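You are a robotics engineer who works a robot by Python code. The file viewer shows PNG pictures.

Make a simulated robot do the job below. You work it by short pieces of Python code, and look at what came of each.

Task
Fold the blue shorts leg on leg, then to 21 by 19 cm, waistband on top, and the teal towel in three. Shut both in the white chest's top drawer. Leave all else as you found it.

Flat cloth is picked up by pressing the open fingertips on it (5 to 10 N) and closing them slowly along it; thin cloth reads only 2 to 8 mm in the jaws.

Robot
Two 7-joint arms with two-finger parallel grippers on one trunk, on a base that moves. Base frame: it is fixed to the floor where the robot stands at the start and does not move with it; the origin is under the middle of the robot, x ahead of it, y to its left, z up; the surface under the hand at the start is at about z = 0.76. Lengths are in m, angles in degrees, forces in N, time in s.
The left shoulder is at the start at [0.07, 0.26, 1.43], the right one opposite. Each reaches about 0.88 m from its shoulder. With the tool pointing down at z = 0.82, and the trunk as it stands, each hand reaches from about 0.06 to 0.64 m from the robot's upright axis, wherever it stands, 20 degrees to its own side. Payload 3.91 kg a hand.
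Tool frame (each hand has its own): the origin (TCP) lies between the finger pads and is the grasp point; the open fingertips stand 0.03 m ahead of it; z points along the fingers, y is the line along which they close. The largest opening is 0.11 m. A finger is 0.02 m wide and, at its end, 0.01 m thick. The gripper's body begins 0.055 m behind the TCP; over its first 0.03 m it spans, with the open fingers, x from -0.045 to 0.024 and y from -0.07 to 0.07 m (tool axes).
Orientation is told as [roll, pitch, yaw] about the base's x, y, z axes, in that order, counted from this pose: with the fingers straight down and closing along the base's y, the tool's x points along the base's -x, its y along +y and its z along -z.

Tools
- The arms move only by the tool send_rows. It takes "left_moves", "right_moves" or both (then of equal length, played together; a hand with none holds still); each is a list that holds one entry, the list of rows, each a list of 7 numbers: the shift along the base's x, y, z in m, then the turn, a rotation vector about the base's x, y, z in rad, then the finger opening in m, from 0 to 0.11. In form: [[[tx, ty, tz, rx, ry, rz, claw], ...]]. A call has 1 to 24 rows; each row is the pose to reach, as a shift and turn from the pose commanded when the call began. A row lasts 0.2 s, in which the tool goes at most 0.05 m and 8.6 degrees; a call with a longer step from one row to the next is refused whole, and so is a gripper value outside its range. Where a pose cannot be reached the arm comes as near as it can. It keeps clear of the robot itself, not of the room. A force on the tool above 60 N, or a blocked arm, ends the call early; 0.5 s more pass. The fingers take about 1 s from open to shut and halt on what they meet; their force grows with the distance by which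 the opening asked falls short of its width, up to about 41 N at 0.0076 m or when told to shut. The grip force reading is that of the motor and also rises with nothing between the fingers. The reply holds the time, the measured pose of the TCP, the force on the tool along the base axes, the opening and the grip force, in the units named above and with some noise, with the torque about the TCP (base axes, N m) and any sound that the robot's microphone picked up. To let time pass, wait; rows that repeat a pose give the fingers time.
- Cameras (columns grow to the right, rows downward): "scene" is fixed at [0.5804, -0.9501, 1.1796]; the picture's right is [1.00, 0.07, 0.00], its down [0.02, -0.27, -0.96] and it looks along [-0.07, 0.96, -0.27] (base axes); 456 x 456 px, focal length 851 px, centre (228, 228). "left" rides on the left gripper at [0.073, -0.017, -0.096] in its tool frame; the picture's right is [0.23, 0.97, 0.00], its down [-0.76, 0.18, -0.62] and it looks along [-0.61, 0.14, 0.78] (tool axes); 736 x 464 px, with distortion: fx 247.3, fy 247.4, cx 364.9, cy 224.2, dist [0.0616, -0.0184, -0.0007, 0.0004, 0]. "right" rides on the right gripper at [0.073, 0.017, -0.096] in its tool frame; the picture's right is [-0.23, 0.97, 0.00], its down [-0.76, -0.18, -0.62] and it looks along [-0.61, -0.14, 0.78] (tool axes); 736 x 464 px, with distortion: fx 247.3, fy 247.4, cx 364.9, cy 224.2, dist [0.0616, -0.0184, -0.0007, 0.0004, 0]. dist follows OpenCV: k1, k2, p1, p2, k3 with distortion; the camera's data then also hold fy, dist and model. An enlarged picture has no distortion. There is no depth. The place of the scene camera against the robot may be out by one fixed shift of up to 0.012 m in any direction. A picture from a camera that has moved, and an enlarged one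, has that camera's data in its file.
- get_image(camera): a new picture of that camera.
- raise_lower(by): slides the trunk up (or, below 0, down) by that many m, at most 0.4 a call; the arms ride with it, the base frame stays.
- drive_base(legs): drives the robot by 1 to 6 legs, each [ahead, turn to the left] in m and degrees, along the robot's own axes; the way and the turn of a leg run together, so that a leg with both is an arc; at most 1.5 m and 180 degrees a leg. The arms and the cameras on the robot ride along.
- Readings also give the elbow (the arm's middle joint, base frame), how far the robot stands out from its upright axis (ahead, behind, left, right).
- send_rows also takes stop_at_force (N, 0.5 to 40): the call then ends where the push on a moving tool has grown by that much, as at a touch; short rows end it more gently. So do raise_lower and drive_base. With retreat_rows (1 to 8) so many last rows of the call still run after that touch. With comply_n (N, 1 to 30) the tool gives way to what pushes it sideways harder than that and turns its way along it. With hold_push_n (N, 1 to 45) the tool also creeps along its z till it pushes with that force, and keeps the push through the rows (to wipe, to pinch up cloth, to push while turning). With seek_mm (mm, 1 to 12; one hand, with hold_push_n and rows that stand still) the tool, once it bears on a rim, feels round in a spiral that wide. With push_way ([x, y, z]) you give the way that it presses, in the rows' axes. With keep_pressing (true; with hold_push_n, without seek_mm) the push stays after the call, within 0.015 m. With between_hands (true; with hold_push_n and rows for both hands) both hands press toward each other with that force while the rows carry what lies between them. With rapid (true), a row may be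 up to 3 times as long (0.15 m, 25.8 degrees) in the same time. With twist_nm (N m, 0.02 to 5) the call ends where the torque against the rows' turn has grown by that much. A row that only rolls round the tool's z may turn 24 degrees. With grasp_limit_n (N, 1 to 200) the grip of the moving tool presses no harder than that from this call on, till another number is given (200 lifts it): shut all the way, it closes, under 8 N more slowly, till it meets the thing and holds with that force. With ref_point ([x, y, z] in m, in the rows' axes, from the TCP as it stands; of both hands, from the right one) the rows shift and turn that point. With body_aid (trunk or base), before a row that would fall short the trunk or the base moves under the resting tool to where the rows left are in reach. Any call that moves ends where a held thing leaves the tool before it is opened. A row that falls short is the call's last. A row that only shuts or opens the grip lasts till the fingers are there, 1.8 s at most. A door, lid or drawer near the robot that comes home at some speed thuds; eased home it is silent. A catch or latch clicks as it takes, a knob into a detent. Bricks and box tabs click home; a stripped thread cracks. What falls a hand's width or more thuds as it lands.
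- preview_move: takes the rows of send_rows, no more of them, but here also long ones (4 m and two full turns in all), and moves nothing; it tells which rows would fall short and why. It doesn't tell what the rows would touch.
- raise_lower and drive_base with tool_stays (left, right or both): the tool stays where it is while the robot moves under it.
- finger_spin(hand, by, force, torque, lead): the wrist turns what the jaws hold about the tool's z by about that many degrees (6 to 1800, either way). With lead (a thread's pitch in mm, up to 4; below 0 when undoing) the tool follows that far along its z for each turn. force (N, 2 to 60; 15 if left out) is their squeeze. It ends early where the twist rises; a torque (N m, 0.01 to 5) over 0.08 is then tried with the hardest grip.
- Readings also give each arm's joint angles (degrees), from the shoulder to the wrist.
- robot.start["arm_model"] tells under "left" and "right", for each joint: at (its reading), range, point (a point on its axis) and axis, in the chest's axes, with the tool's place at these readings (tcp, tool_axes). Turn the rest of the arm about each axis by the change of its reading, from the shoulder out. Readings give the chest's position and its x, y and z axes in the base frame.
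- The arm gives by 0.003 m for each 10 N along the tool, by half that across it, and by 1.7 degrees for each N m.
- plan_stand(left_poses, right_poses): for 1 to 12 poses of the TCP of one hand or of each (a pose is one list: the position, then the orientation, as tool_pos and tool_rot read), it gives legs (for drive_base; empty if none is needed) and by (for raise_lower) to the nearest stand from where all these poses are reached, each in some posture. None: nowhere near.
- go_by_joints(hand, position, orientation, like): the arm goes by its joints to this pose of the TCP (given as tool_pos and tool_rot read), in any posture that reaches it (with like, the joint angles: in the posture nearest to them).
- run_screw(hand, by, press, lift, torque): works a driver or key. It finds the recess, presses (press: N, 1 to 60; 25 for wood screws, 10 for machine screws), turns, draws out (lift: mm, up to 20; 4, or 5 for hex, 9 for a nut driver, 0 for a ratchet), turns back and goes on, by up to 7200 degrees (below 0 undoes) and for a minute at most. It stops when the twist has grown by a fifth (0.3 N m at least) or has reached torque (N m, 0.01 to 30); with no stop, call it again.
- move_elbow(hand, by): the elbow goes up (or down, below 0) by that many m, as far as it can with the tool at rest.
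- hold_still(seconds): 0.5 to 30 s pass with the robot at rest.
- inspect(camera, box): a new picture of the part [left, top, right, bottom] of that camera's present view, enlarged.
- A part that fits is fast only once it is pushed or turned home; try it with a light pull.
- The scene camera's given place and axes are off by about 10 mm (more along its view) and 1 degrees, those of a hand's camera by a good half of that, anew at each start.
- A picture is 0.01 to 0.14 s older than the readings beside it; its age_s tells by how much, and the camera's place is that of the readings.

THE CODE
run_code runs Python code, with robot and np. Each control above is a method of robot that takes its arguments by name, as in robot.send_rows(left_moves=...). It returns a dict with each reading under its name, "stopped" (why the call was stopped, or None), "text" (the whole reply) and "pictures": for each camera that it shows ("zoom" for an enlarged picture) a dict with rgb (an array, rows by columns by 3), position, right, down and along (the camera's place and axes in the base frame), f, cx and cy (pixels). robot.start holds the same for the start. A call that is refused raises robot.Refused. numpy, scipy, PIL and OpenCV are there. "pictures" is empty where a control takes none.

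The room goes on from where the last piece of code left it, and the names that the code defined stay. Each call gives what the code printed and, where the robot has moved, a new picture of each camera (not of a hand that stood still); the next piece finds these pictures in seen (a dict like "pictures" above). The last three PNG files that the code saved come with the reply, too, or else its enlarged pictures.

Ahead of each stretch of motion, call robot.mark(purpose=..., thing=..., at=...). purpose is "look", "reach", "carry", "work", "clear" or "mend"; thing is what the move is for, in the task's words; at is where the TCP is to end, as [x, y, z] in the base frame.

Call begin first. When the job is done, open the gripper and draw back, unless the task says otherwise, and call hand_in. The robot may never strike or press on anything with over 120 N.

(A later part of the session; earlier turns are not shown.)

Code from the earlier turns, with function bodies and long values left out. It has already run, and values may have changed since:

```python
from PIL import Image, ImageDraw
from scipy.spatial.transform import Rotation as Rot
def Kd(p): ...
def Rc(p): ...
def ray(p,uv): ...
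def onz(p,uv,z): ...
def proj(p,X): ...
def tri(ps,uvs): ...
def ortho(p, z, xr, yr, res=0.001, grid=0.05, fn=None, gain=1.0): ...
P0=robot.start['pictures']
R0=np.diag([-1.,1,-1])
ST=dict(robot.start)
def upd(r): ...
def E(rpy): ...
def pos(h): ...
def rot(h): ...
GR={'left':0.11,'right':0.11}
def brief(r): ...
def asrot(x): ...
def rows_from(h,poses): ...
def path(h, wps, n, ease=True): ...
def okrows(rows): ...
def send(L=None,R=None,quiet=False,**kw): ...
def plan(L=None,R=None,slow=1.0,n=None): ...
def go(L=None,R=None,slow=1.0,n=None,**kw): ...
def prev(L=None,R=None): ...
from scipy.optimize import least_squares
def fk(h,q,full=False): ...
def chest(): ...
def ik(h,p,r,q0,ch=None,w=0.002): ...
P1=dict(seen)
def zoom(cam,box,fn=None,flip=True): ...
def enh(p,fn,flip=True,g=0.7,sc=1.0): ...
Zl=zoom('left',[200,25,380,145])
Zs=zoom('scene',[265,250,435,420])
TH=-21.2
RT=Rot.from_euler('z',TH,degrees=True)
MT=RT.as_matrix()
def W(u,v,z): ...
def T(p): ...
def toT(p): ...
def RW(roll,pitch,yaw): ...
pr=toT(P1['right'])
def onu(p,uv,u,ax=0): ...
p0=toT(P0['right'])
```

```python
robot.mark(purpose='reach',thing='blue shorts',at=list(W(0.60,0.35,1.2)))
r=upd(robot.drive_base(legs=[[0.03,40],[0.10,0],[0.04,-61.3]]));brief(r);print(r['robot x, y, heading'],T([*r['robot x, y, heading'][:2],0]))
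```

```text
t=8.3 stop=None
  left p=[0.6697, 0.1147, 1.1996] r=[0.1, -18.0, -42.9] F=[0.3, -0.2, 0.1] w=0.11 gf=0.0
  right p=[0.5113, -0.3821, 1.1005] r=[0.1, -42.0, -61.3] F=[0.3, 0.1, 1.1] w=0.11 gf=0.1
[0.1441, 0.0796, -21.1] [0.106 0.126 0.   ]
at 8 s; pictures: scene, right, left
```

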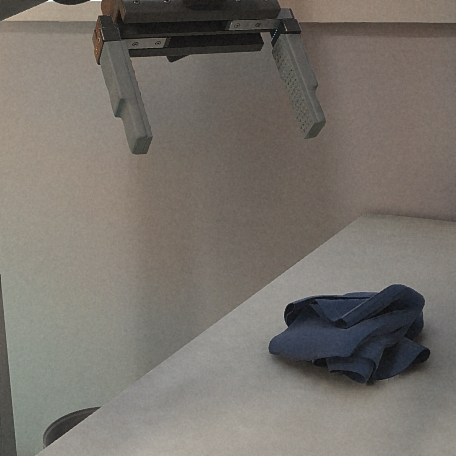

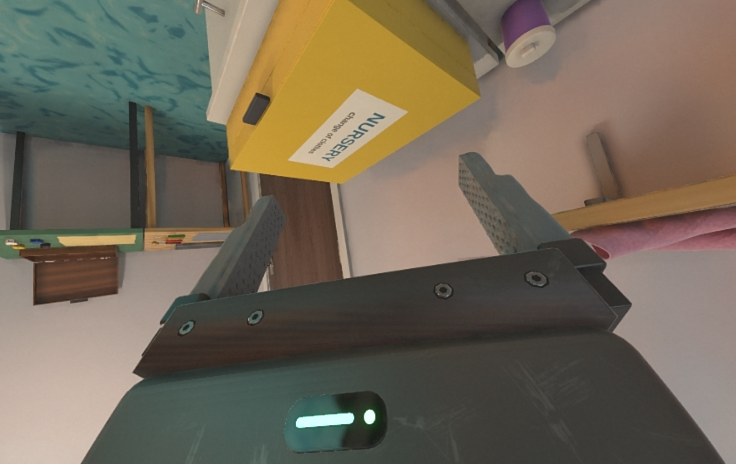

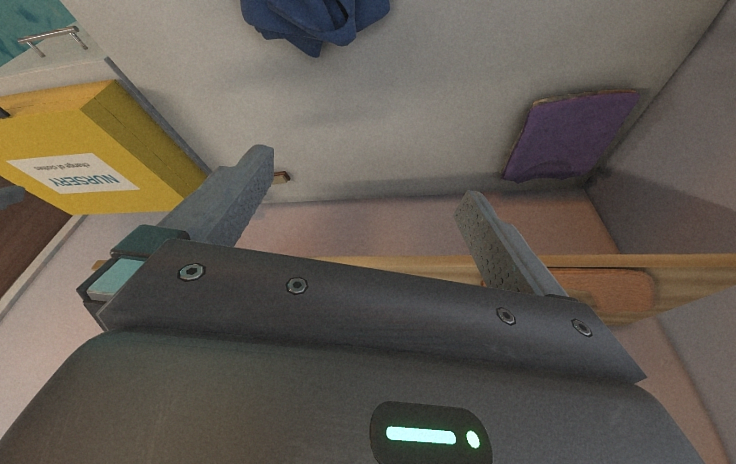

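```python
P2=dict(seen)
def pos(h): return T(ST[h+'_tool_pos'])
def rot(h): return RT.inv()*E(ST[h+'_tool_rot'])
def rows_from(h,poses):
    p0=pos(h);r0=rot(h)
    return [[*map(float,MT@(np.array(p)-p0)),*map(float,MT@(asrot(r)*r0.inv()).as_rotvec()),float(g)] for p,r,g in poses]
def chest(): return T(ST['chest position']),MT.T@np.array(ST['chest axes']).T
def brief(r):
    s='t=%.1f stop=%s'%(r.get('clock',0),r.get('stopped'))
    for h in('left','right'):
        if h+'_tool_pos' in r: s+='\n  %s p=%s r=%s F=%s w=%s gf=%s q=%s'%(h,pos(h),rot(h).as_euler('xyz',degrees=True).round(1),T(r[h+'_force']).round(1),r[h+'_grip_width'],r[h+'_gripper_force'],np.round(r.get(h+'_joint angles',[])).astype(int))
    for k in r:
        if 'sound' in k or 'heard' in k: s+='\n  %s: %s'%(k,r[k])
    print(s)
def mark(purpose,thing,at): robot.mark(purpose=purpose,thing=thing,at=[float(x) for x in W(*at)])
def tips(p,rpy,w):
    A=E(rpy).as_matrix()@R0
    return [np.array(p)+A@np.array([0,s*(w/2+0.005),0.03]) for s in(-1,1)]
X=tips([0.4231,-0.174,0.9346],[-.1,0,0],.11)+tips([0.521,0.2618,0.9763],[0,0,0],.11)[:1]+tips([0.5096,-0.3003,1.1001],[0.3,-42,-39.9],.11)+tips([0.5113,-0.3821,1.1005],[0.1,-42,-61.3],.11)
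uv=np.array([(143,298),(166,258),(274,158),(188,131),(302,111),(141,151),(316,132)],float)
print(proj(P0['scene'],X)-uv)
def adj(p,x):
    q=dict(p);Rr=Rot.from_rotvec(x[:3]).as_matrix()
    for k in('right','down','along'): q[k]=Rr@np.array(p[k])
    q['position']=np.array(p['position'])+x[3:6];return q
s=least_squares(lambda x:np.r_[(proj(adj(P0['scene'],x),X)-uv).ravel()/2,x[:3]/0.02,x[3:]/0.012],np.zeros(6));SX=s.x;print(SX,s.fun[:14]*2)
def fix(p):
    return toT(adj(p,SX)) if abs(p['position'][1]+0.95)<0.01 and abs(p['position'][2]-1.1796)<0.001 else toT(p)
print('LF corner',tri([fix(P0['left']),fix(P1['left']),fix(P0['scene'])],[(557,251),(633,66),(368,213)]))
def unz(p,xy,sc=1,flip=True):
    xy=np.array(xy,float)/sc;H,Wd=p['rgb'].shape[:2]
    return np.array([Wd-1,H-1])-xy if flip else xy
print('A',tri([fix(Zl),fix(Zs)],[unz(Zl,(728,467),1.5),unz(Zs,(155,290),2,False)]))
print('B',tri([fix(Zl),fix(Zs)],[unz(Zl,(760,265),1.5),unz(Zs,(420,375),2,False)]))
print('C',tri([fix(Zl),fix(Zs)],[unz(Zl,(808,630),1.5),unz(Zs,(22,540),2,False)]))
print('apex',tri([fix(Zl),fix(Zs)],[unz(Zl,(460,75),1.5),unz(Zs,(720,185),2,False)]))
```

```text
[[-31.278   3.368]
 [-30.963   2.772]
 [-29.15    4.705]
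 [-32.277   5.887]
 [-34.235   7.041]
 [-31.102   3.293]
 [-37.475   8.251]]
[-0.006  0.015  0.026 -0.008  0.013 -0.004] [ 0.122  1.156 -0.47  -0.285  0.339 -0.609  0.208  0.258 -0.561 -0.099  1.614 -1.629 -1.555  1.22 ]
LF corner (array([0.4  , 0.841, 0.752]), [0.003869680592521288, 0.003300566651935786, 0.0014516965125847723])
A (array([0.516, 0.198, 0.813]), [6.72254863454385e-05, 6.722548634557095e-05])
B (array([0.584, 0.178, 0.812]), [0.0005605690856289705, 0.0005605690856289078])
C (array([0.5  , 0.163, 0.765]), [2.99070734844883e-05, 2.990707348449506e-05])
apex (array([0.62 , 0.28 , 0.827]), [0.0022619436462802405, 0.002261943646280322])
at 8 s; pictures: none, as the robot has not moved
```

```python
for p,r in [([0.50,0.31,0.96],[0,0,-20]),([0.45,0.35,0.79],[0,0,0]),([0.75,0.35,0.79],[0,-20,0]),([0.55,0.35,0.79],[0,0,-90]),([0.62,0.35,1.2],[0,-45,0])]:
    print(p,r)
    for q0 in [ST['left_joint angles'],[24,8,-21,55,-50,-69,64],[24,8,21,55,50,-69,-64]]:
        print('  ',*ik('left',p,r,q0))
for p,r in [([0.50,0.08,0.96],[0,0,30]),([0.45,0.0,0.79],[0,0,0]),([0.75,0.0,0.79],[0,-20,0]),([0.55,0.17,0.79],[0,0,90]),([0.62,-0.05,1.2],[0,-45,0])]:
    print(p,r,*ik('right',p,r,ST['right_joint angles']))
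L=[([0.50,0.31,0.96],[0,0,-20],0.11)];R=[([0.50,0.08,0.96],[0,-10,30],0.11)]
r=robot.preview_move(left_moves=[rows_from('left',L)],right_moves=[rows_from('right',R)]);print(r['text'])
```

```text
[0.5, 0.31, 0.96] [0, 0, -20]
   [  74.685   25.231 -114.08   109.632  -65.143  -23.053  152.066] 1.4618781532385858e-05 0.007865120329246182 [0.511 0.524 1.323]
   [   4.808    7.865  -26.75   112.269   22.35  -114.707  -14.32 ] 2.0000061329010394e-05 0.007787379761413526 [0.232 0.425 1.056]
   [   4.808    7.865  -26.75   112.269   22.35  -114.707  -14.32 ] 1.9999701300154037e-05 0.007787471423012884 [0.232 0.425 1.056]
[0.45, 0.35, 0.79] [0, 0, 0]
   [ 27.529  30.872 -70.029  85.118 -60.53  -47.355 120.968] 1.0807478203351834e-05 0.005140370261106156 [0.338 0.557 1.133]
   [ -3.724   7.809  -7.478  87.67  -45.765 -79.908  53.156] 8.474609786134675e-06 0.0036534344796603133 [0.179 0.435 1.052]
   [ -3.724   7.809  -7.478  87.67  -45.765 -79.908  53.156] 8.474543243606556e-06 0.003653414579362205 [0.179 0.435 1.052]
[0.75, 0.35, 0.79] [0, -20, 0]
   [  53.476   -2.184 -147.      11.619  -19.491   15.356  146.85 ] 0.0024971592565122616 0.4000526320852602 [0.461 0.357 1.184]
   [ 40.747  -1.614 -10.272  16.533  -2.727 -37.168  11.638] 0.00017609459272747673 0.022812781553608087 [0.443 0.372 1.163]
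   [ 40.747  -1.615 -10.272  16.533  -2.727 -37.168  11.637] 0.00017609960290270322 0.022813459939323915 [0.443 0.372 1.163]
[0.55, 0.35, 0.79] [0, 0, -90]
   [ 44.504  24.156 -86.108  66.21  -56.004 -29.828  31.076] 2.942420213438627e-06 0.0020306400533731447 [0.425 0.515 1.175]
   [ 13.968   9.59  -13.998  67.89  -50.138 -73.745 -29.65 ] 7.064220581525039e-06 0.0022520443692144528 [0.292 0.443 1.073]
   [ 13.968   9.59  -13.998  67.89  -50.137 -73.746 -29.651] 7.063550326216349e-06 0.002251865533811568 [0.292 0.443 1.073]
[0.62, 0.35, 1.2] [0, -45, 0]
   [ 120.609   26.698 -147.     133.864  -32.985  -49.759  172.   ] 0.009680564182253127 6.217223120050787 [0.483 0.543 1.583]
   [  29.864   28.032  -42.293  134.637   33.616 -106.919   15.987] 2.7630358462173696e-05 0.0057701279891716585 [0.363 0.547 1.142]
   [  29.864   28.032  -42.292  134.637   33.615 -106.919   15.987] 2.763026443011077e-05 0.005770139331480143 [0.363 0.547 1.142]
[0.5, 0.08, 0.96] [0, 0, 30] [  12.228    0.039  -44.293  102.697   22.339 -113.038   -6.894] 1.7221077192207582e-05 0.007399921970240277 [ 0.276 -0.111  1.064]
[0.45, 0.0, 0.79] [0, 0, 0] [  1.907   6.549 -25.569  83.859 -43.146 -80.102  68.43 ] 7.253080864594986e-06 0.003280084200193618 [ 0.215 -0.163  1.053]
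[0.75, 0.0, 0.79] [0, -20, 0] [ 43.165  -9.071 -20.531  10.644  -0.1   -34.407  22.611] 0.008032744525623046 1.0462470457411528 [ 0.45  -0.062  1.178]
[0.55, 0.17, 0.79] [0, 0, 90] [ 31.053 -12.451 -48.318  37.804 -35.642 -63.201  -9.481] 1.6141109637677457e-05 0.005401365472752336 [ 0.38  -0.028  1.128]
[0.62, -0.05, 1.2] [0, -45, 0] [  35.887   26.718  -51.657  133.283   28.084 -108.599   29.211] 2.7652555165848072e-05 0.006174716217768375 [ 0.395 -0.281  1.158]
every row is in reach
at 8 s; pictures: scene
```

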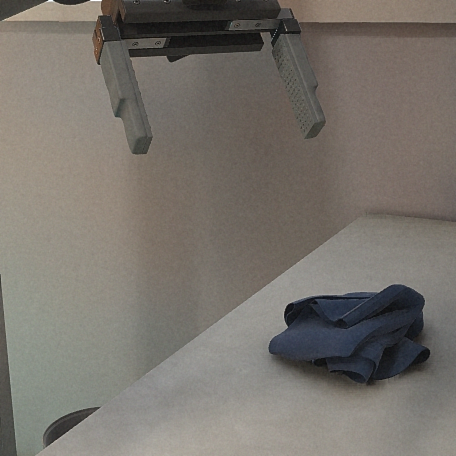

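```python
pL,rL=[0.50,0.32,0.95],[0,-5,-20]
qL=ik('left',pL,rL,[5,10,-25,110,0,-110,0])[0];print(qL)
q0=np.array(ST['left_joint angles']);c,A=chest()
for t in np.linspace(0,1,9):
    a,b,pts=fk('left',q0+(qL-q0)*t,True);print(A@a+c,A@pts[3]+c,A@b[:,2])
```

```text
[   1.871    9.055  -26.3    113.625   27.65  -108.224  -19.563]
[0.583 0.349 1.2  ] [0.475 0.605 1.501] [ 0.287 -0.113 -0.951]
[0.596 0.238 1.191] [0.497 0.584 1.437] [ 0.372 -0.417 -0.829]
[0.606 0.153 1.208] [0.504 0.562 1.368] [ 0.466 -0.624 -0.628]
[0.626 0.111 1.232] [0.494 0.54  1.296] [ 0.6   -0.674 -0.43 ]
[0.654 0.116 1.237] [0.466 0.518 1.226] [ 0.751 -0.566 -0.339]
[0.675 0.158 1.205] [0.422 0.496 1.164] [ 0.838 -0.354 -0.415]
[0.666 0.22  1.131] [0.362 0.475 1.112] [ 0.764 -0.134 -0.631]
[0.607 0.28  1.037] [0.292 0.454 1.075] [ 0.491 -0.004 -0.871]
[0.5  0.32 0.95] [0.213 0.433 1.054] [ 0.082 -0.03  -0.996]
at 8 s; pictures: none, as the robot has not moved
```

```python
def gj(h,p,r,like):
    rr=upd(robot.go_by_joints(hand=h,position=[float(x) for x in W(*p)],orientation=[float(x) for x in (RT*asrot(r)).as_euler('xyz',degrees=True)],like=[float(x) for x in like]));brief(rr);return rr
mark('reach','blue shorts',pL)
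gj('left',pL,rL,qL)
R=[([0.50,0.07,0.94],[0,-8,30],0.07)]
mark('reach','blue shorts',R[0][0])
r=go(None,R)
P3={c:robot.get_image(camera=c)['pictures'][c] for c in('left','right')}
def zat(cam,X,half,fn=None,p=None,**k):
    p=p or fix(robot.get_image(camera=cam)['pictures'][cam]);c=proj(p,X)[0];H,Wd=p['rgb'].shape[:2]
    hx=half*Wd/H;cx=np.clip(c[0],hx,Wd-hx);cy=np.clip(c[1],half,H-half)
    z=zoom(cam,[cx-hx,cy-half,cx+hx,cy+half])
    if fn: enh(z,fn,cam!='scene',**k)
    return z
Zl=zat('left',[0.57,0.22,0.79],110,'a.png',sc=1.5);Zr=zat('right',[0.57,0.22,0.79],110,'b.png',sc=1.5)
```

```text
Traceback (most recent call last):
  File "code17", line 5, in <module>
    gj('left',pL,rL,qL)
    ~~^^^^^^^^^^^^^^^^^
  File "code17", line 3, in gj
    rr=upd(robot.go_by_joints(hand=h,position=[float(x) for x in W(*p)],orientation=[float(x) for x in (RT*asrot(r)).as_euler('xyz',degrees=True)],like=[float(x) for x in like]));brief(rr);return rr
           ~~~~~~~~~~~~~~~~~~^^^^^^^^^^^^^^^^^^^^^^^^^^^^^^^^^^^^^^^^^^^^^^^^^^^^^^^^^^^^^^^^^^^^^^^^^^^^^^^^^^^^^^^^^^^^^^^^^^^^^^^^^^^^^^^^^^^^^^^^^^^^^^^^^^^^^^^^^^^^^^^^^^^^
Refused: it found no way there; nothing moved
at 8 s; pictures: scene
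```

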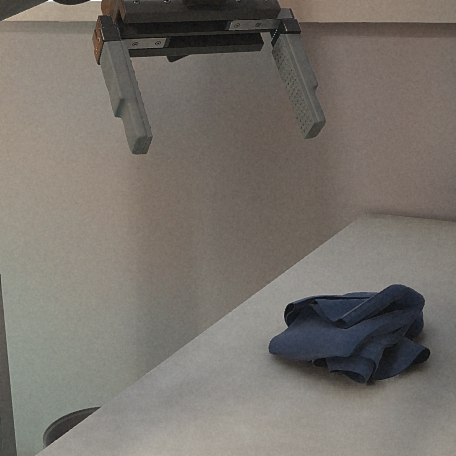

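```python
L=[([0.50,0.33,0.94],[0,-5,-20],0.07)];R=[([0.50,0.07,0.94],[0,-8,30],0.07)]
mark('reach','blue shorts',L[0][0])
r=go(L,R)
def zat(cam,X,half,fn=None,p=None,**k):
    p=p or fix(robot.get_image(camera=cam)['pictures'][cam]);c=proj(p,X)[0];H,Wd=p['rgb'].shape[:2]
    hx=half*Wd/H;cx=np.clip(c[0],hx,Wd-hx);cy=np.clip(c[1],half,H-half)
    z=zoom(cam,[cx-hx,cy-half,cx+hx,cy+half])
    if fn: enh(z,fn,cam!='scene',**k)
    return z
Zl=zat('left',[0.57,0.22,0.79],110,'a.png',sc=1.5);Zr=zat('right',[0.57,0.22,0.79],110,'b.png',sc=1.5)
```

```text
t=11.8 stop=None
  left p=[0.5  0.33 0.94] r=[ -0.   -5.1 -19.8] F=[0.4 0.1 0.3] w=0.069 gf=0.1 q=[  72   30 -116  111  -58  -31  146]
  right p=[0.5  0.07 0.94] r=[ 0.2 -8.  30. ] F=[0.  0.2 0. ] w=0.069 gf=0.1 q=[   2   -4  -27  106  -11 -102    8]
at 12 s; pictures: scene, right, left, a.png, b.png
```

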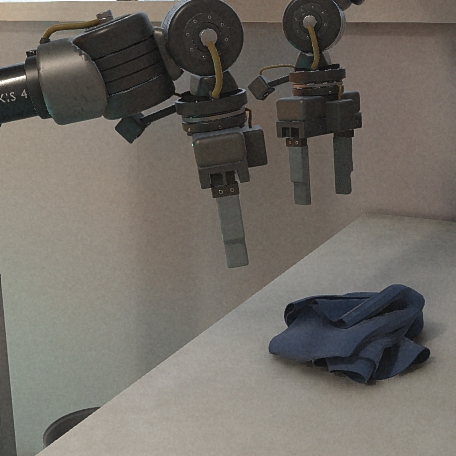

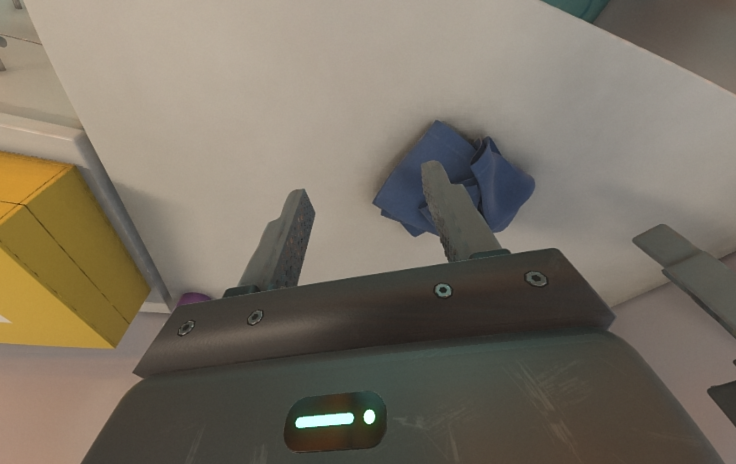

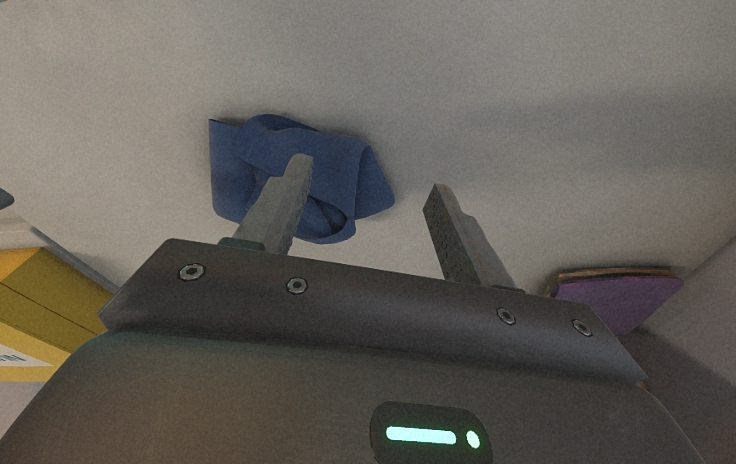

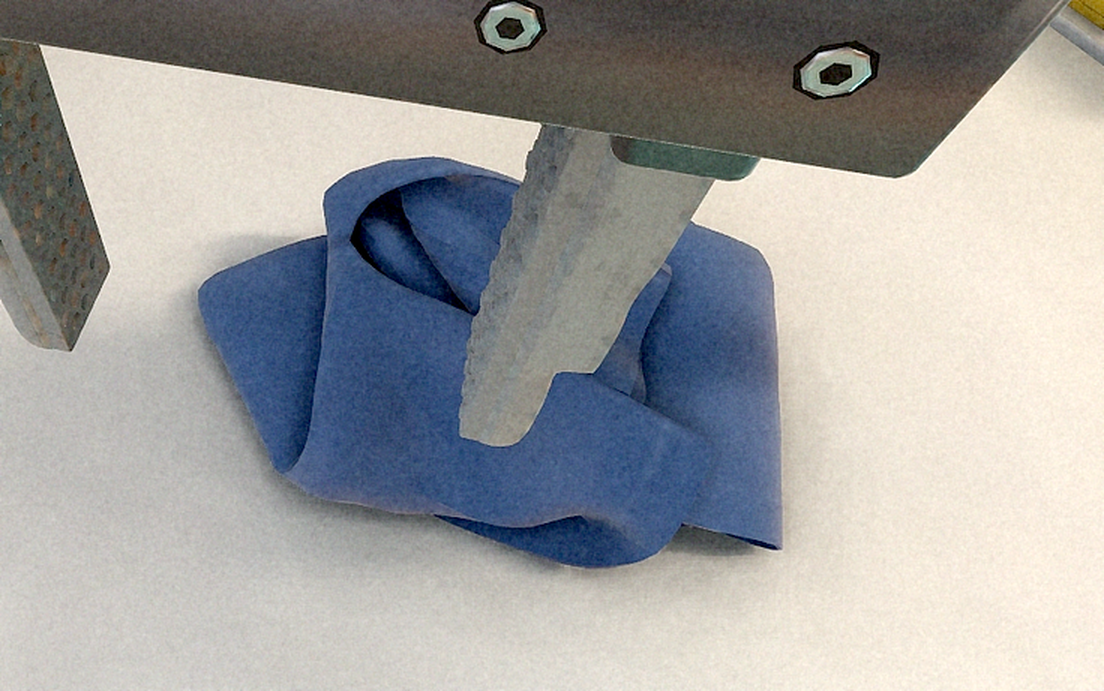

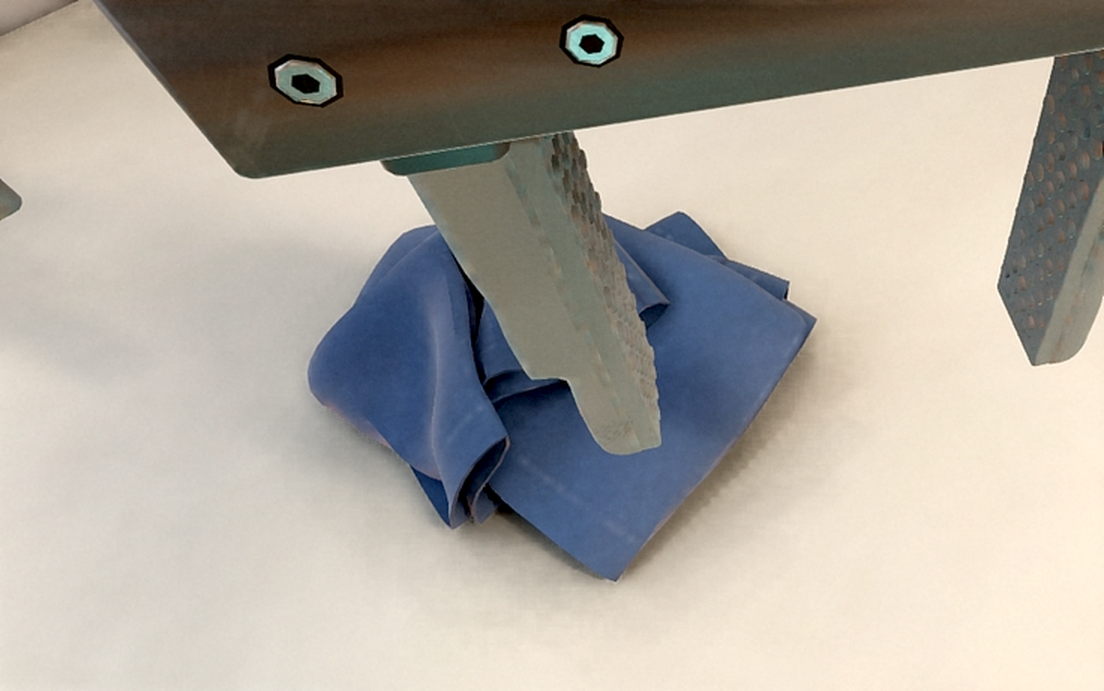

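```python
P3=dict(seen)
z=zat('right',[0.515,0.20,0.79],42);enh(z,'a.png',sc=1.5,g=0.6)
z=zat('left',[0.52,0.21,0.80],42);enh(z,'b.png',sc=1.5,g=0.6)
z=zoom('scene',[268,280,358,370]);enh(z,'c.png',False,sc=2,g=0.6)
```

```text
at 12 s; pictures: a.png, b.png, c.png
```

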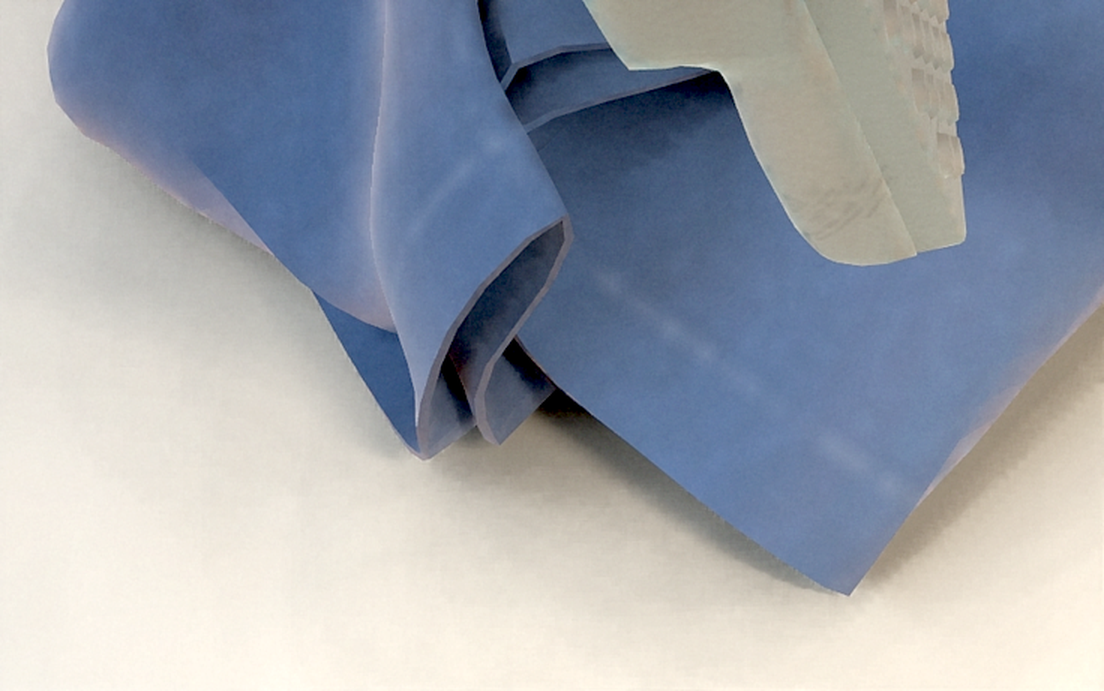

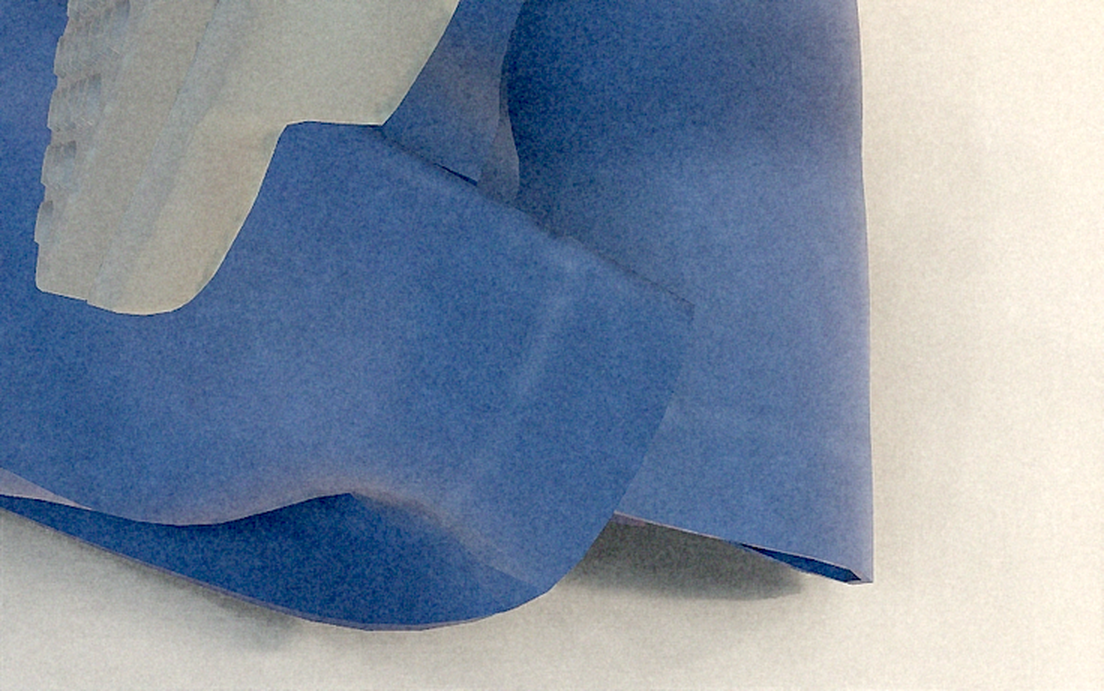

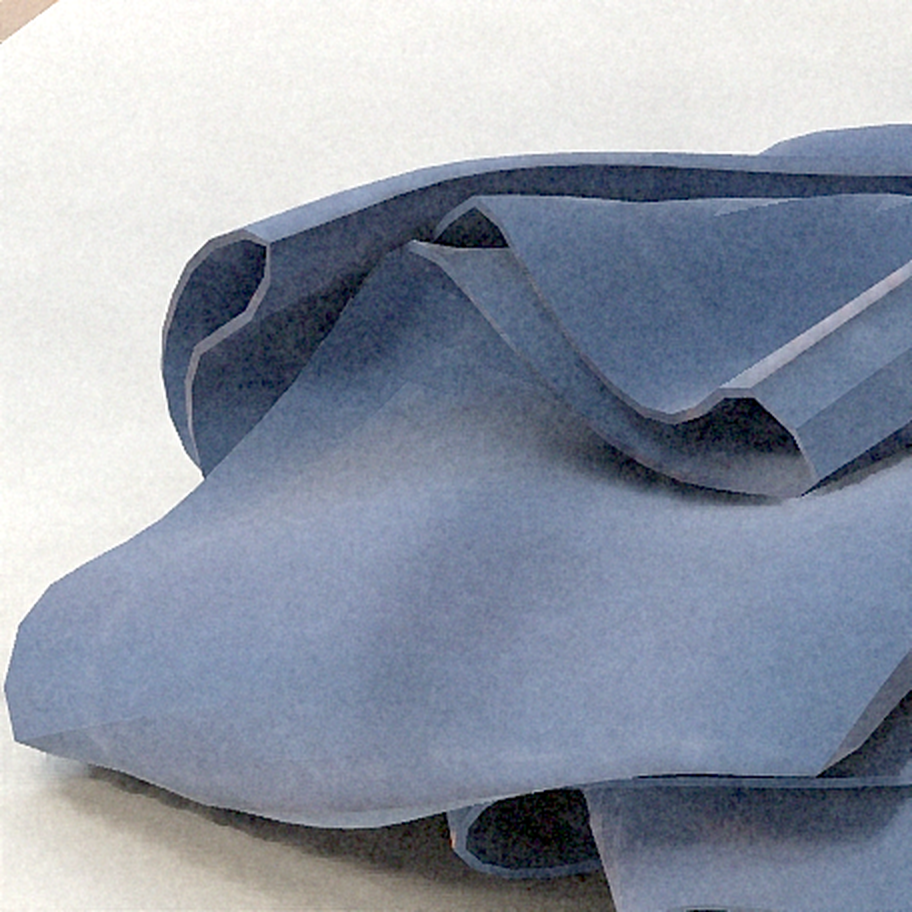

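```python
z=zoom('scene',[335,305,435,405]);enh(z,'c.png',False,sc=2,g=0.5)
z=zoom('scene',[300,320,380,400]);enh(z,'b.png',False,sc=2,g=0.5)
z=zat('right',[0.63,0.15,0.77],42);enh(z,'a.png',sc=1.5,g=0.6)
```

```text
at 12 s; pictures: c.png, b.png, a.png
```

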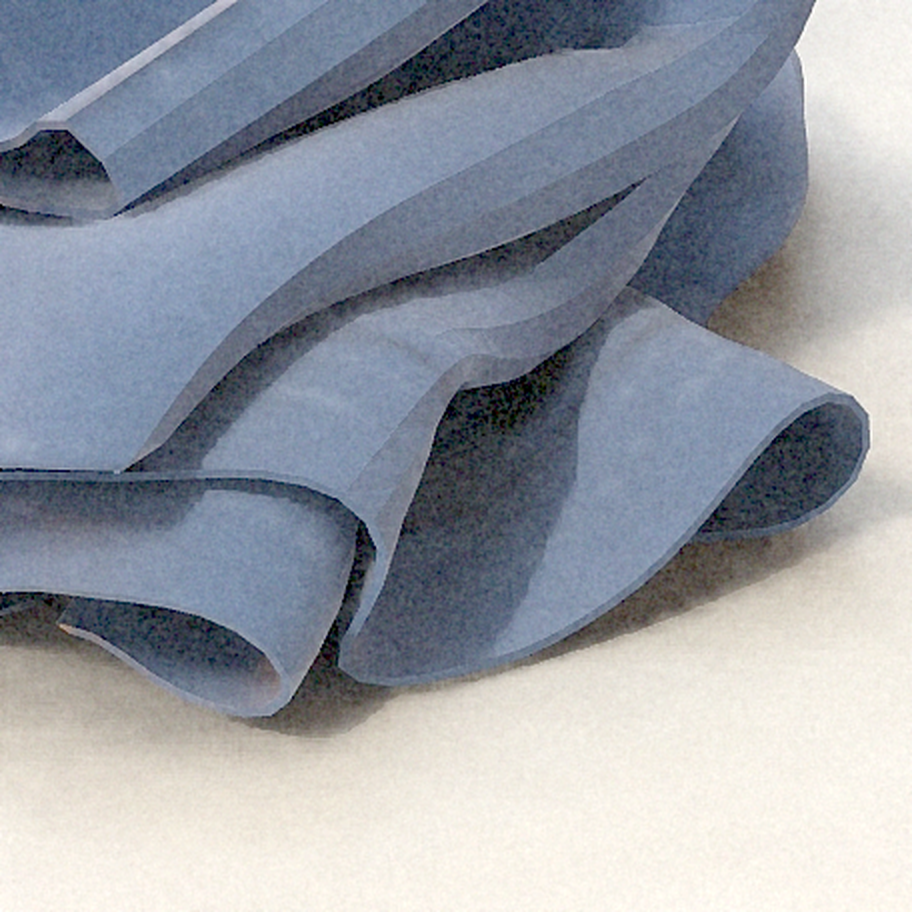

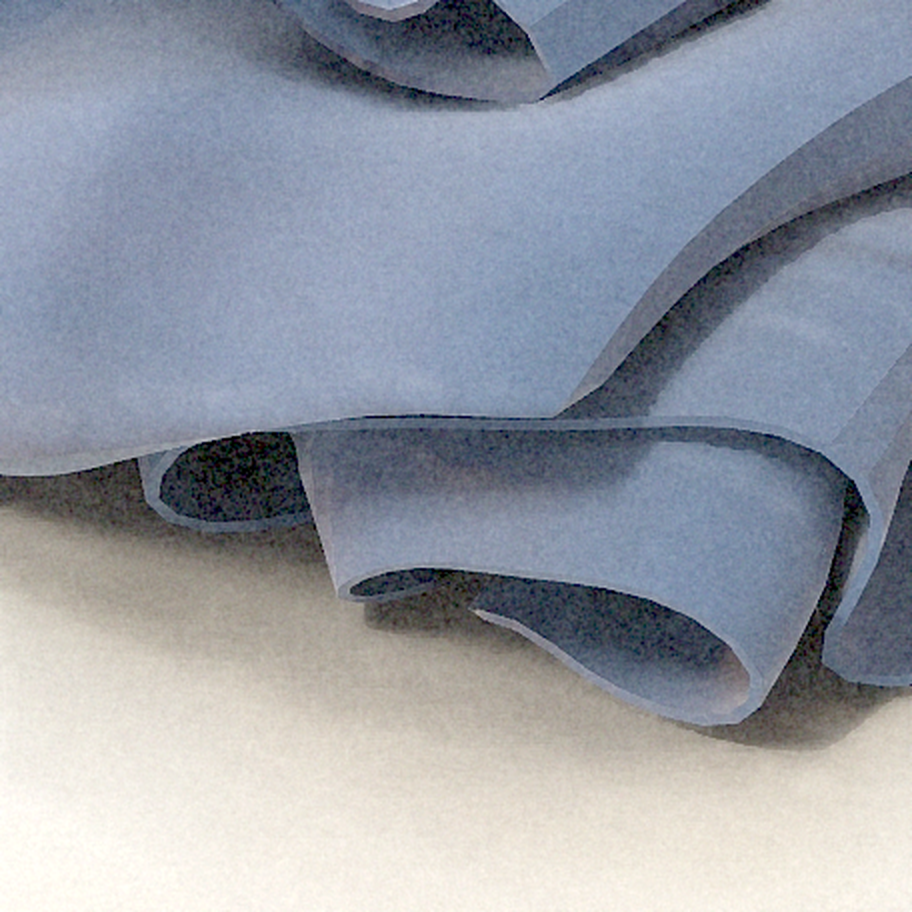

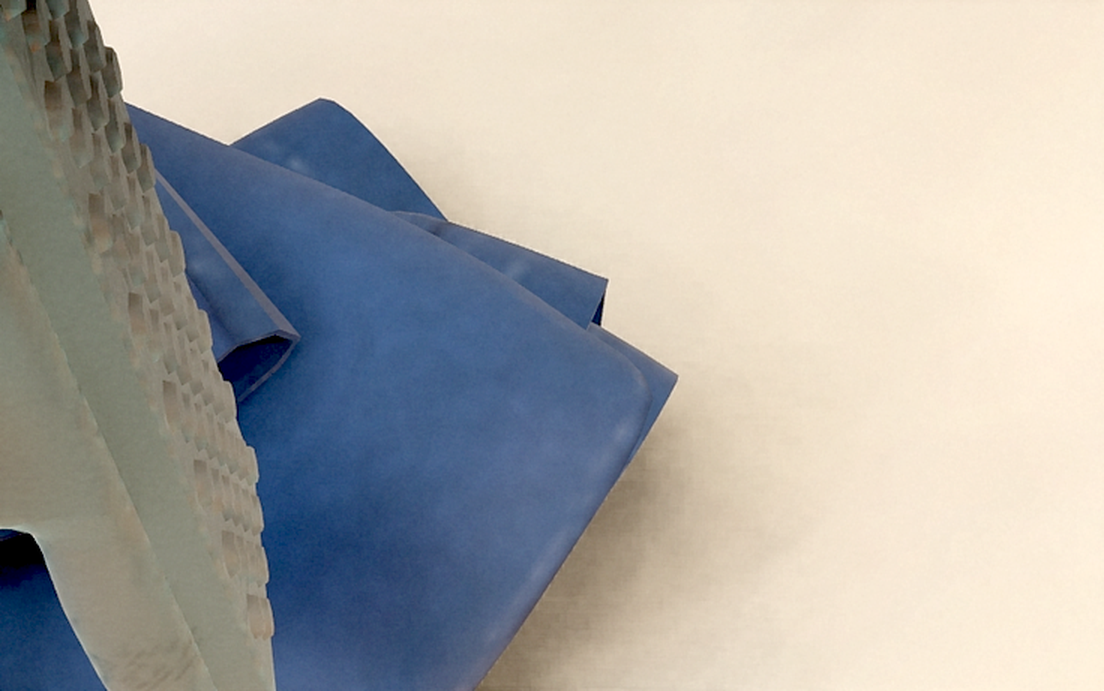

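```python
pl,pr=fix(Zl),fix(Zr)
print('C',tri([pl,pr],[unz(Zl,(780,548),1.5),unz(Zr,(615,579),1.5)]))
print('A',tri([pl,pr],[unz(Zl,(712,440),1.5),unz(Zr,(508,438),1.5)]))
print('B',tri([pl,pr],[unz(Zl,(671,268),1.5),unz(Zr,(668,304),1.5)]))
print('D',tri([pl,pr],[unz(Zl,(770,270),1.5),unz(Zr,(805,325),1.5)]))
ortho(pr,0.765,(0.44,0.72),(0.06,0.40),0.0004,0.02,'a.png',1.2);
ortho(pl,0.765,(0.44,0.72),(0.06,0.40),0.0004,0.02,'b.png',1.4);
```

```text
C (array([0.505, 0.158, 0.759]), [0.00234425408920758, 0.00234425408920759])
A (array([0.522, 0.194, 0.807]), [0.0010916333571924172, 0.0010916333571925794])
B (array([0.594, 0.172, 0.802]), [0.0010962295800483136, 0.0010962295800483713])
D (array([0.603, 0.121, 0.789]), [0.004738278820777773, 0.004738278820777949])
at 12 s; pictures: a.png, b.png
```

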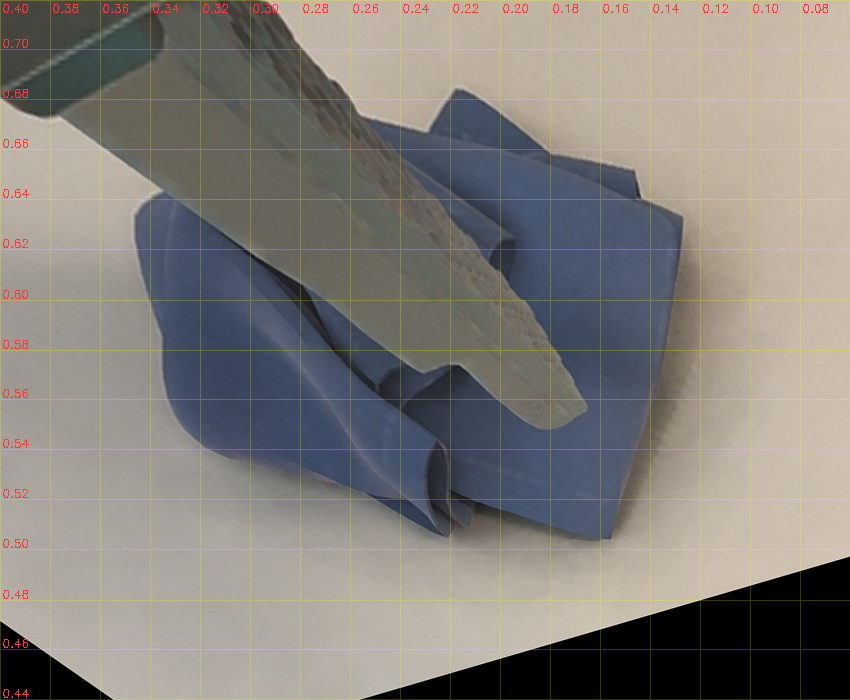

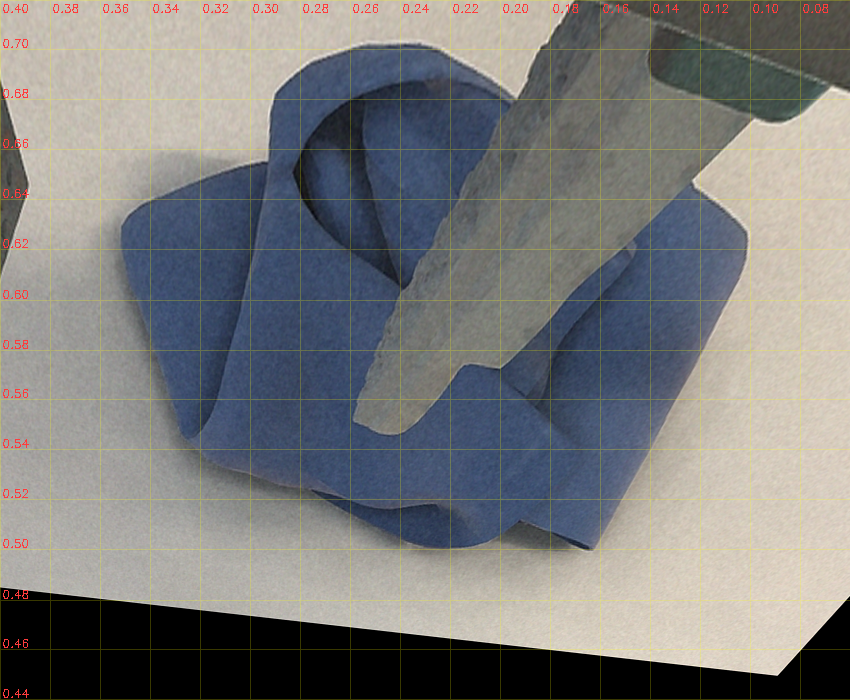

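```python
g=np.array([0.532,0.156,0.80])
L=[([0.525,0.20,0.90],[0,0,-20],0.045),(g+[0,0,0.055],[0,0,-20],0.04),(g,[0,0,-20],0.04)]
R=[([0.54,-0.06,0.93],[0,-5,50],0.05)]
mark('reach','blue shorts',g-[0,0,0.018])
r=go(L,R,slow=1.5)
r=send([(g-[0,0,0.004*i],[0,0,-20],0.04) for i in range(1,8)],stop_at_force=5)
print(r['text'])
```

```text
t=13.1 stop=None
  left p=[0.523 0.208 0.905] r=[ -0.   -0.4 -20. ] F=[0.6 0.2 0. ] w=0.0471 gf=0.1 q=[  68    9 -114   89  -62  -21  150]
  right p=[0.514 0.025 0.936] r=[-0.3 -7.  36.9] F=[0.1 0.3 0.1] w=0.06 gf=0.0 q=[   1   -6  -17  106  -13 -102   -7]
Traceback (most recent call last):
  File "code22", line 7, in <module>
    r=send([(g-[0,0,0.004*i],[0,0,-20],0.04) for i in range(1,8)],stop_at_force=5)
  File "code5", line 45, in send
    r=upd(robot.send_rows(**a,**kw))
          ~~~~~~~~~~~~~~~^^^^^^^^^^
Refused: row 1 steps farther than a row can; nothing moved
at 13 s; pictures: scene, right, left
```

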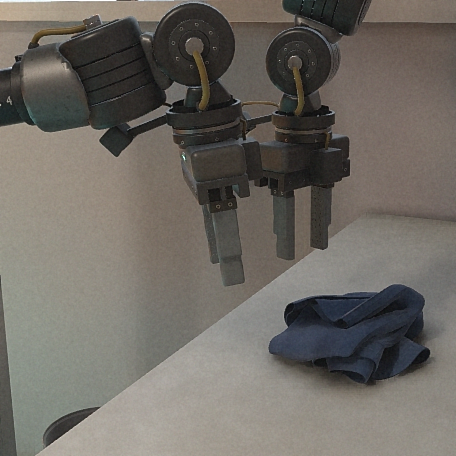

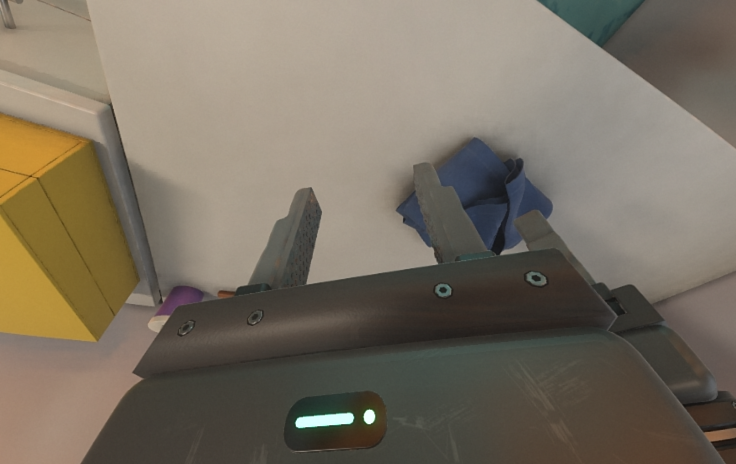

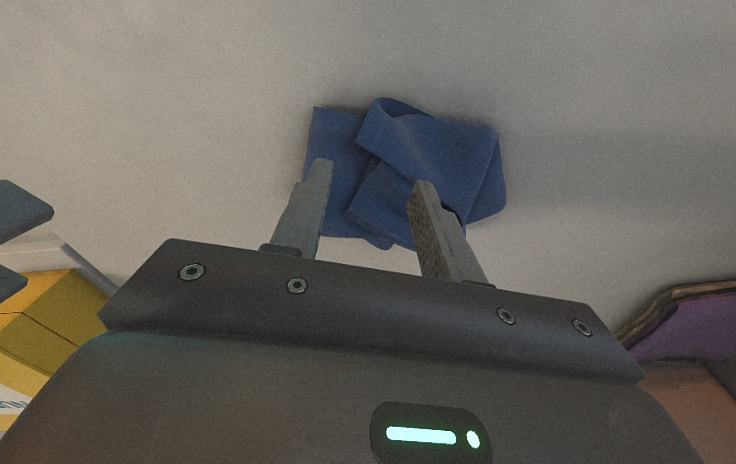

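```python
print(r['text']);print([k for k in r])
```

```text
clock: 13.1
left_tool_pos: [0.5629, 0.0043, 0.905]
left_tool_rot: [0.0, -0.4, -41.2]
left_force: [0.6, 0.0, 0.0]
left_moment: [0.0, 0.08, 0.02]
left_grip_width: 0.0471
left_gripper_force: 0.1
left_joint angles: [68.5, 8.6, -113.7, 88.9, -62.4, -21.1, 149.5]
left_elbow: [0.636, 0.2, 1.279]
right_tool_pos: [0.4881, -0.1621, 0.9363]
right_tool_rot: [-0.3, -7.0, 15.7]
right_force: [0.2, 0.2, 0.1]
right_moment: [-0.02, 0.03, 0.01]
right_grip_width: 0.06
right_gripper_force: 0.0
right_joint angles: [1.0, -5.5, -16.8, 106.4, -13.1, -102.5, -7.3]
right_elbow: [0.1639, -0.158, 1.053]
right hand out of reach, approached as far as the arm can: row 4 (row 4: the arm would meet the robot's body; short by 0.021 m and 3.0 degrees)
left joints allow a turn about the tool's z of: [330.0, -30.0]
right joints allow a turn about the tool's z of: [220.0, 0.0]
trunk travel left (down, up): [-0.939, 0.001]
robot x, y, heading: [0.1441, 0.0796, -21.1]
stands out: [0.5, 0.28, 0.36, 0.32]
chest position: [0.1426, 0.0812, 1.4286]
chest axes: [[0.9337, -0.358, 0.0], [0.358, 0.9337, -0.0007], [0.0002, 0.0006, 1.0]]
['stopped', 'text', 'clock', 'left_tool_pos', 'left_tool_rot', 'left_force', 'left_moment', 'left_grip_width', 'left_gripper_force', 'left_joint angles', 'left_elbow', 'right_tool_pos', 'right_tool_rot', 'right_force', 'right_moment', 'right_grip_width', 'right_gripper_force', 'right_joint angles', 'right_elbow', 'right hand out of reach, approached as far as the arm can', "left joints allow a turn about the tool's z of", "right joints allow a turn about the tool's z of", 'trunk travel left (down, up)', 'robot x, y, heading', 'stands out', 'chest position', 'chest axes', 'pictures']
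at 13 s; pictures: none, as the robot has not moved
```

```python
def pv(L=None,R=None):
    a={}
    if L: a['left_moves']=[rows_from('left',L)]
    if R: a['right_moves']=[rows_from('right',R)]
    t=robot.preview_move(**a)['text']
    return t
def short(r): return [(k,r[k]) for k in r if 'out of reach' in k or 'short' in k]
def go(L=None,R=None,slow=1.0,n=None,check=True,**kw):
    pl,n=plan(L,R,slow,n)
    if check:
        idx=np.unique(np.linspace(0,n-1,min(n,24)).round().astype(int))
        t=pv(*[[pl[h][i] for i in idx] if h in pl else None for h in('left','right')])
        if 'every row' not in t: raise RuntimeError(t)
    k=int(np.ceil(n/24)); m=int(np.ceil(n/k))
    for i in range(0,n,m):
        r=send(pl['left'][i:i+m] if L else None,pl['right'][i:i+m] if R else None,quiet=(i+m<n),**kw)
        if short(r): raise RuntimeError(str(short(r)))
        if r['stopped']:
            print('STOPPED',r['stopped']);break
    return r
def tryp(L=None,R=None,slow=1.0):
    pl,n=plan(L,R,slow);idx=np.unique(np.linspace(0,n-1,min(n,24)).round().astype(int))
    t=pv(*[[pl[h][i] for i in idx] if h in pl else None for h in('left','right')]);print(n,t);return 'every row' in t
GR['left']=0.047;GR['right']=0.06
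L=[(g+[0,0.005,0.06],[0,0,-20],0.04),(g,[0,0,-20],0.04)]
R=[([0.56,-0.06,0.93],[0,-5,30],0.05)]
r=go(L,R,slow=1.5)
r=send([(g-[0,0,0.004*i],[0,0,-20],0.04) for i in range(1,8)],stop_at_force=5)
```

```text
Traceback (most recent call last):
  File "code24", line 28, in <module>
    r=go(L,R,slow=1.5)
  File "code24", line 14, in go
    if 'every row' not in t: raise RuntimeError(t)
                             ^^^^^^^^^^^^^^^^^^^^^
RuntimeError: right hand would fall short: row 1, 2, 3, 4 (row 1: the arm would meet the robot's body; short by 0.017 m and 1.0 degrees; another posture of the arm reaches the last pose; with body_aid the robot looks for a place from which the rows are in reach)
at 13 s; pictures: scene
```

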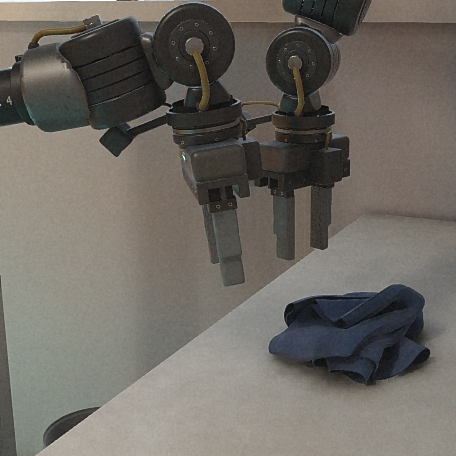

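```python
tryp(None,R);tryp(None,[([0.52,-0.08,0.93],[0,-5,10],0.05)]);tryp(L,None);tryp(L,[([0.54,-0.12,0.93],[0,-5,10],0.05)])
```

```text
2 right hand would fall short: row 1, 2 (row 1: the arm would meet the robot's body; short by 0.046 m and 3.0 degrees; another posture of the arm reaches the last pose; with body_aid the robot looks for a place from which the rows are in reach)
4 right hand would fall short: row 1, 2, 3, 4 (row 1: the arm would meet the robot's body; short by 0.011 m and 3.0 degrees; another posture of the arm reaches the last pose; with body_aid the robot looks for a place from which the rows are in reach)
3 every row is in reach
4 right hand would fall short: row 1, 2, 3, 4 (row 1: the arm would meet the robot's body; short by 0.025 m and 5.0 degrees; another posture of the arm reaches the last pose; with body_aid the robot looks for a place from which the rows are in reach)
at 13 s; pictures: scene
```

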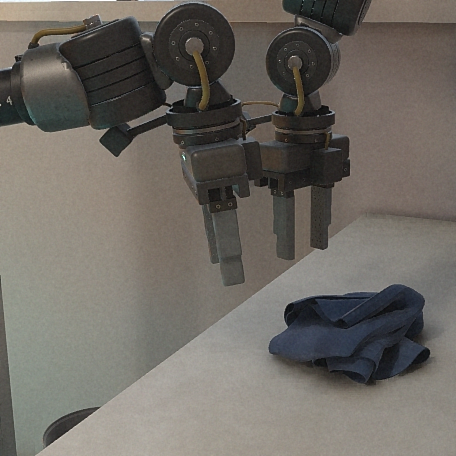

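```python
mark('reach','blue shorts',pos('right'))
r=upd(robot.move_elbow(hand='right',by=0.07));brief(r);print(T(r['right_elbow']))
mark('reach','blue shorts',g-[0,0,0.018])
r=go(L,R,slow=1.5)
r=send([(g-[0,0,0.004*i],[0,0,-20],0.04) for i in range(1,8)],stop_at_force=5)
```

```text
t=13.8 stop=None
  left p=[0.524 0.208 0.905] r=[  0.   -0.5 -20. ] F=[0.  0.4 0.1] w=0.0471 gf=0.0 q=[  68    9 -114   89  -62  -21  149]
  right p=[0.514 0.025 0.936] r=[-0.3 -7.  36.8] F=[0.1 0.1 0. ] w=0.06 gf=0.0 q=[   1   -6  -17  106  -13 -102   -7]
[ 0.21  -0.089  1.053]
Traceback (most recent call last):
  File "code26", line 5, in <module>
    r=go(L,R,slow=1.5)
  File "code24", line 14, in go
    if 'every row' not in t: raise RuntimeError(t)
                             ^^^^^^^^^^^^^^^^^^^^^
RuntimeError: right hand would fall short: row 1, 2, 3, 4 (row 1: the arm would meet the robot's body; short by 0.017 m and 1.0 degrees; another posture of the arm reaches the last pose; with body_aid the robot looks for a place from which the rows are in reach)
at 14 s; pictures: scene
```

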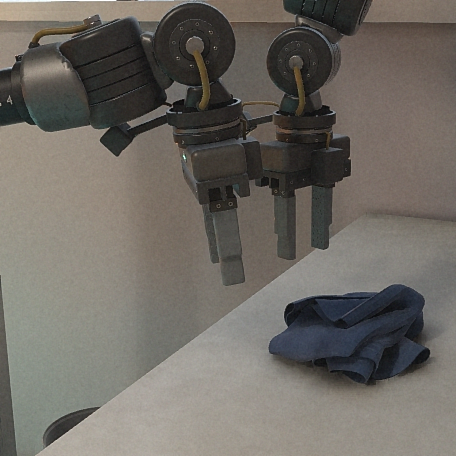

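```python
print([ (k,r[k]) for k in r if k not in ST0] if 'ST0' in dir() else r['text'])
p=pos('right');rr=rot('right')
for d,y in [([0,-0.04,0],0),([0.04,0,0],0),([-0.04,0,0],0),([0,0,0.04],0),([0,0,-0.04],0),([0,0,0],-8),([0,0,0],8),([0,0.02,0],0)]:
    print(d,y,pv(None,[(p+d,E([0,0,y])*rr,0.06)])[:140])
```

```text
clock: 13.8
left_tool_pos: [0.5636, 0.0044, 0.9048]
left_tool_rot: [0.0, -0.5, -41.2]
left_force: [0.2, 0.4, 0.1]
left_moment: [-0.05, 0.02, 0.0]
left_grip_width: 0.0471
left_gripper_force: 0.0
left_joint angles: [68.5, 8.7, -113.7, 88.9, -62.3, -21.1, 149.3]
left_elbow: [0.636, 0.201, 1.279]
right_tool_pos: [0.4881, -0.1624, 0.9363]
right_tool_rot: [-0.3, -7.0, 15.6]
right_force: [0.1, 0.1, 0.0]
right_moment: [-0.01, 0.02, 0.0]
right_grip_width: 0.06
right_gripper_force: 0.0
right_joint angles: [1.0, -5.5, -16.8, 106.4, -13.1, -102.5, -7.3]
right_elbow: [0.164, -0.159, 1.053]
right hand out of reach, approached as far as the arm can: row 1
trunk travel left (down, up): [-0.939, 0.001]
robot x, y, heading: [0.1441, 0.0795, -21.1]
stands out: [0.5, 0.28, 0.36, 0.32]
chest position: [0.1426, 0.0808, 1.4286]
chest axes: [[0.9337, -0.3581, -0.0001], [0.3581, 0.9337, -0.0004], [0.0002, 0.0004, 1.0]]
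[0, -0.04, 0] 0 right hand would fall short: row 1 (row 1: the arm would meet the robot's body; short by 0.039 m and 0.0 degrees; another posture of the arm
[0.04, 0, 0] 0 every row is in reach
[-0.04, 0, 0] 0 right hand would fall short: row 1 (row 1: the arm would meet the robot's body; short by 0.038 m and 0.0 degrees; another posture of the arm
[0, 0, 0.04] 0 right hand would fall short: row 1 (row 1: the arm would meet the robot's body; short by 0.04 m and 0.0 degrees; another posture of the arm 
[0, 0, -0.04] 0 every row is in reach
[0, 0, 0] -8 every row is in reach
[0, 0, 0] 8 right hand would fall short: row 1 (row 1: the arm would meet the robot's body; short by 0.0 m and 8.0 degrees; another posture of the arm r
[0, 0.02, 0] 0 every row is in reach
at 14 s; pictures: scene
```

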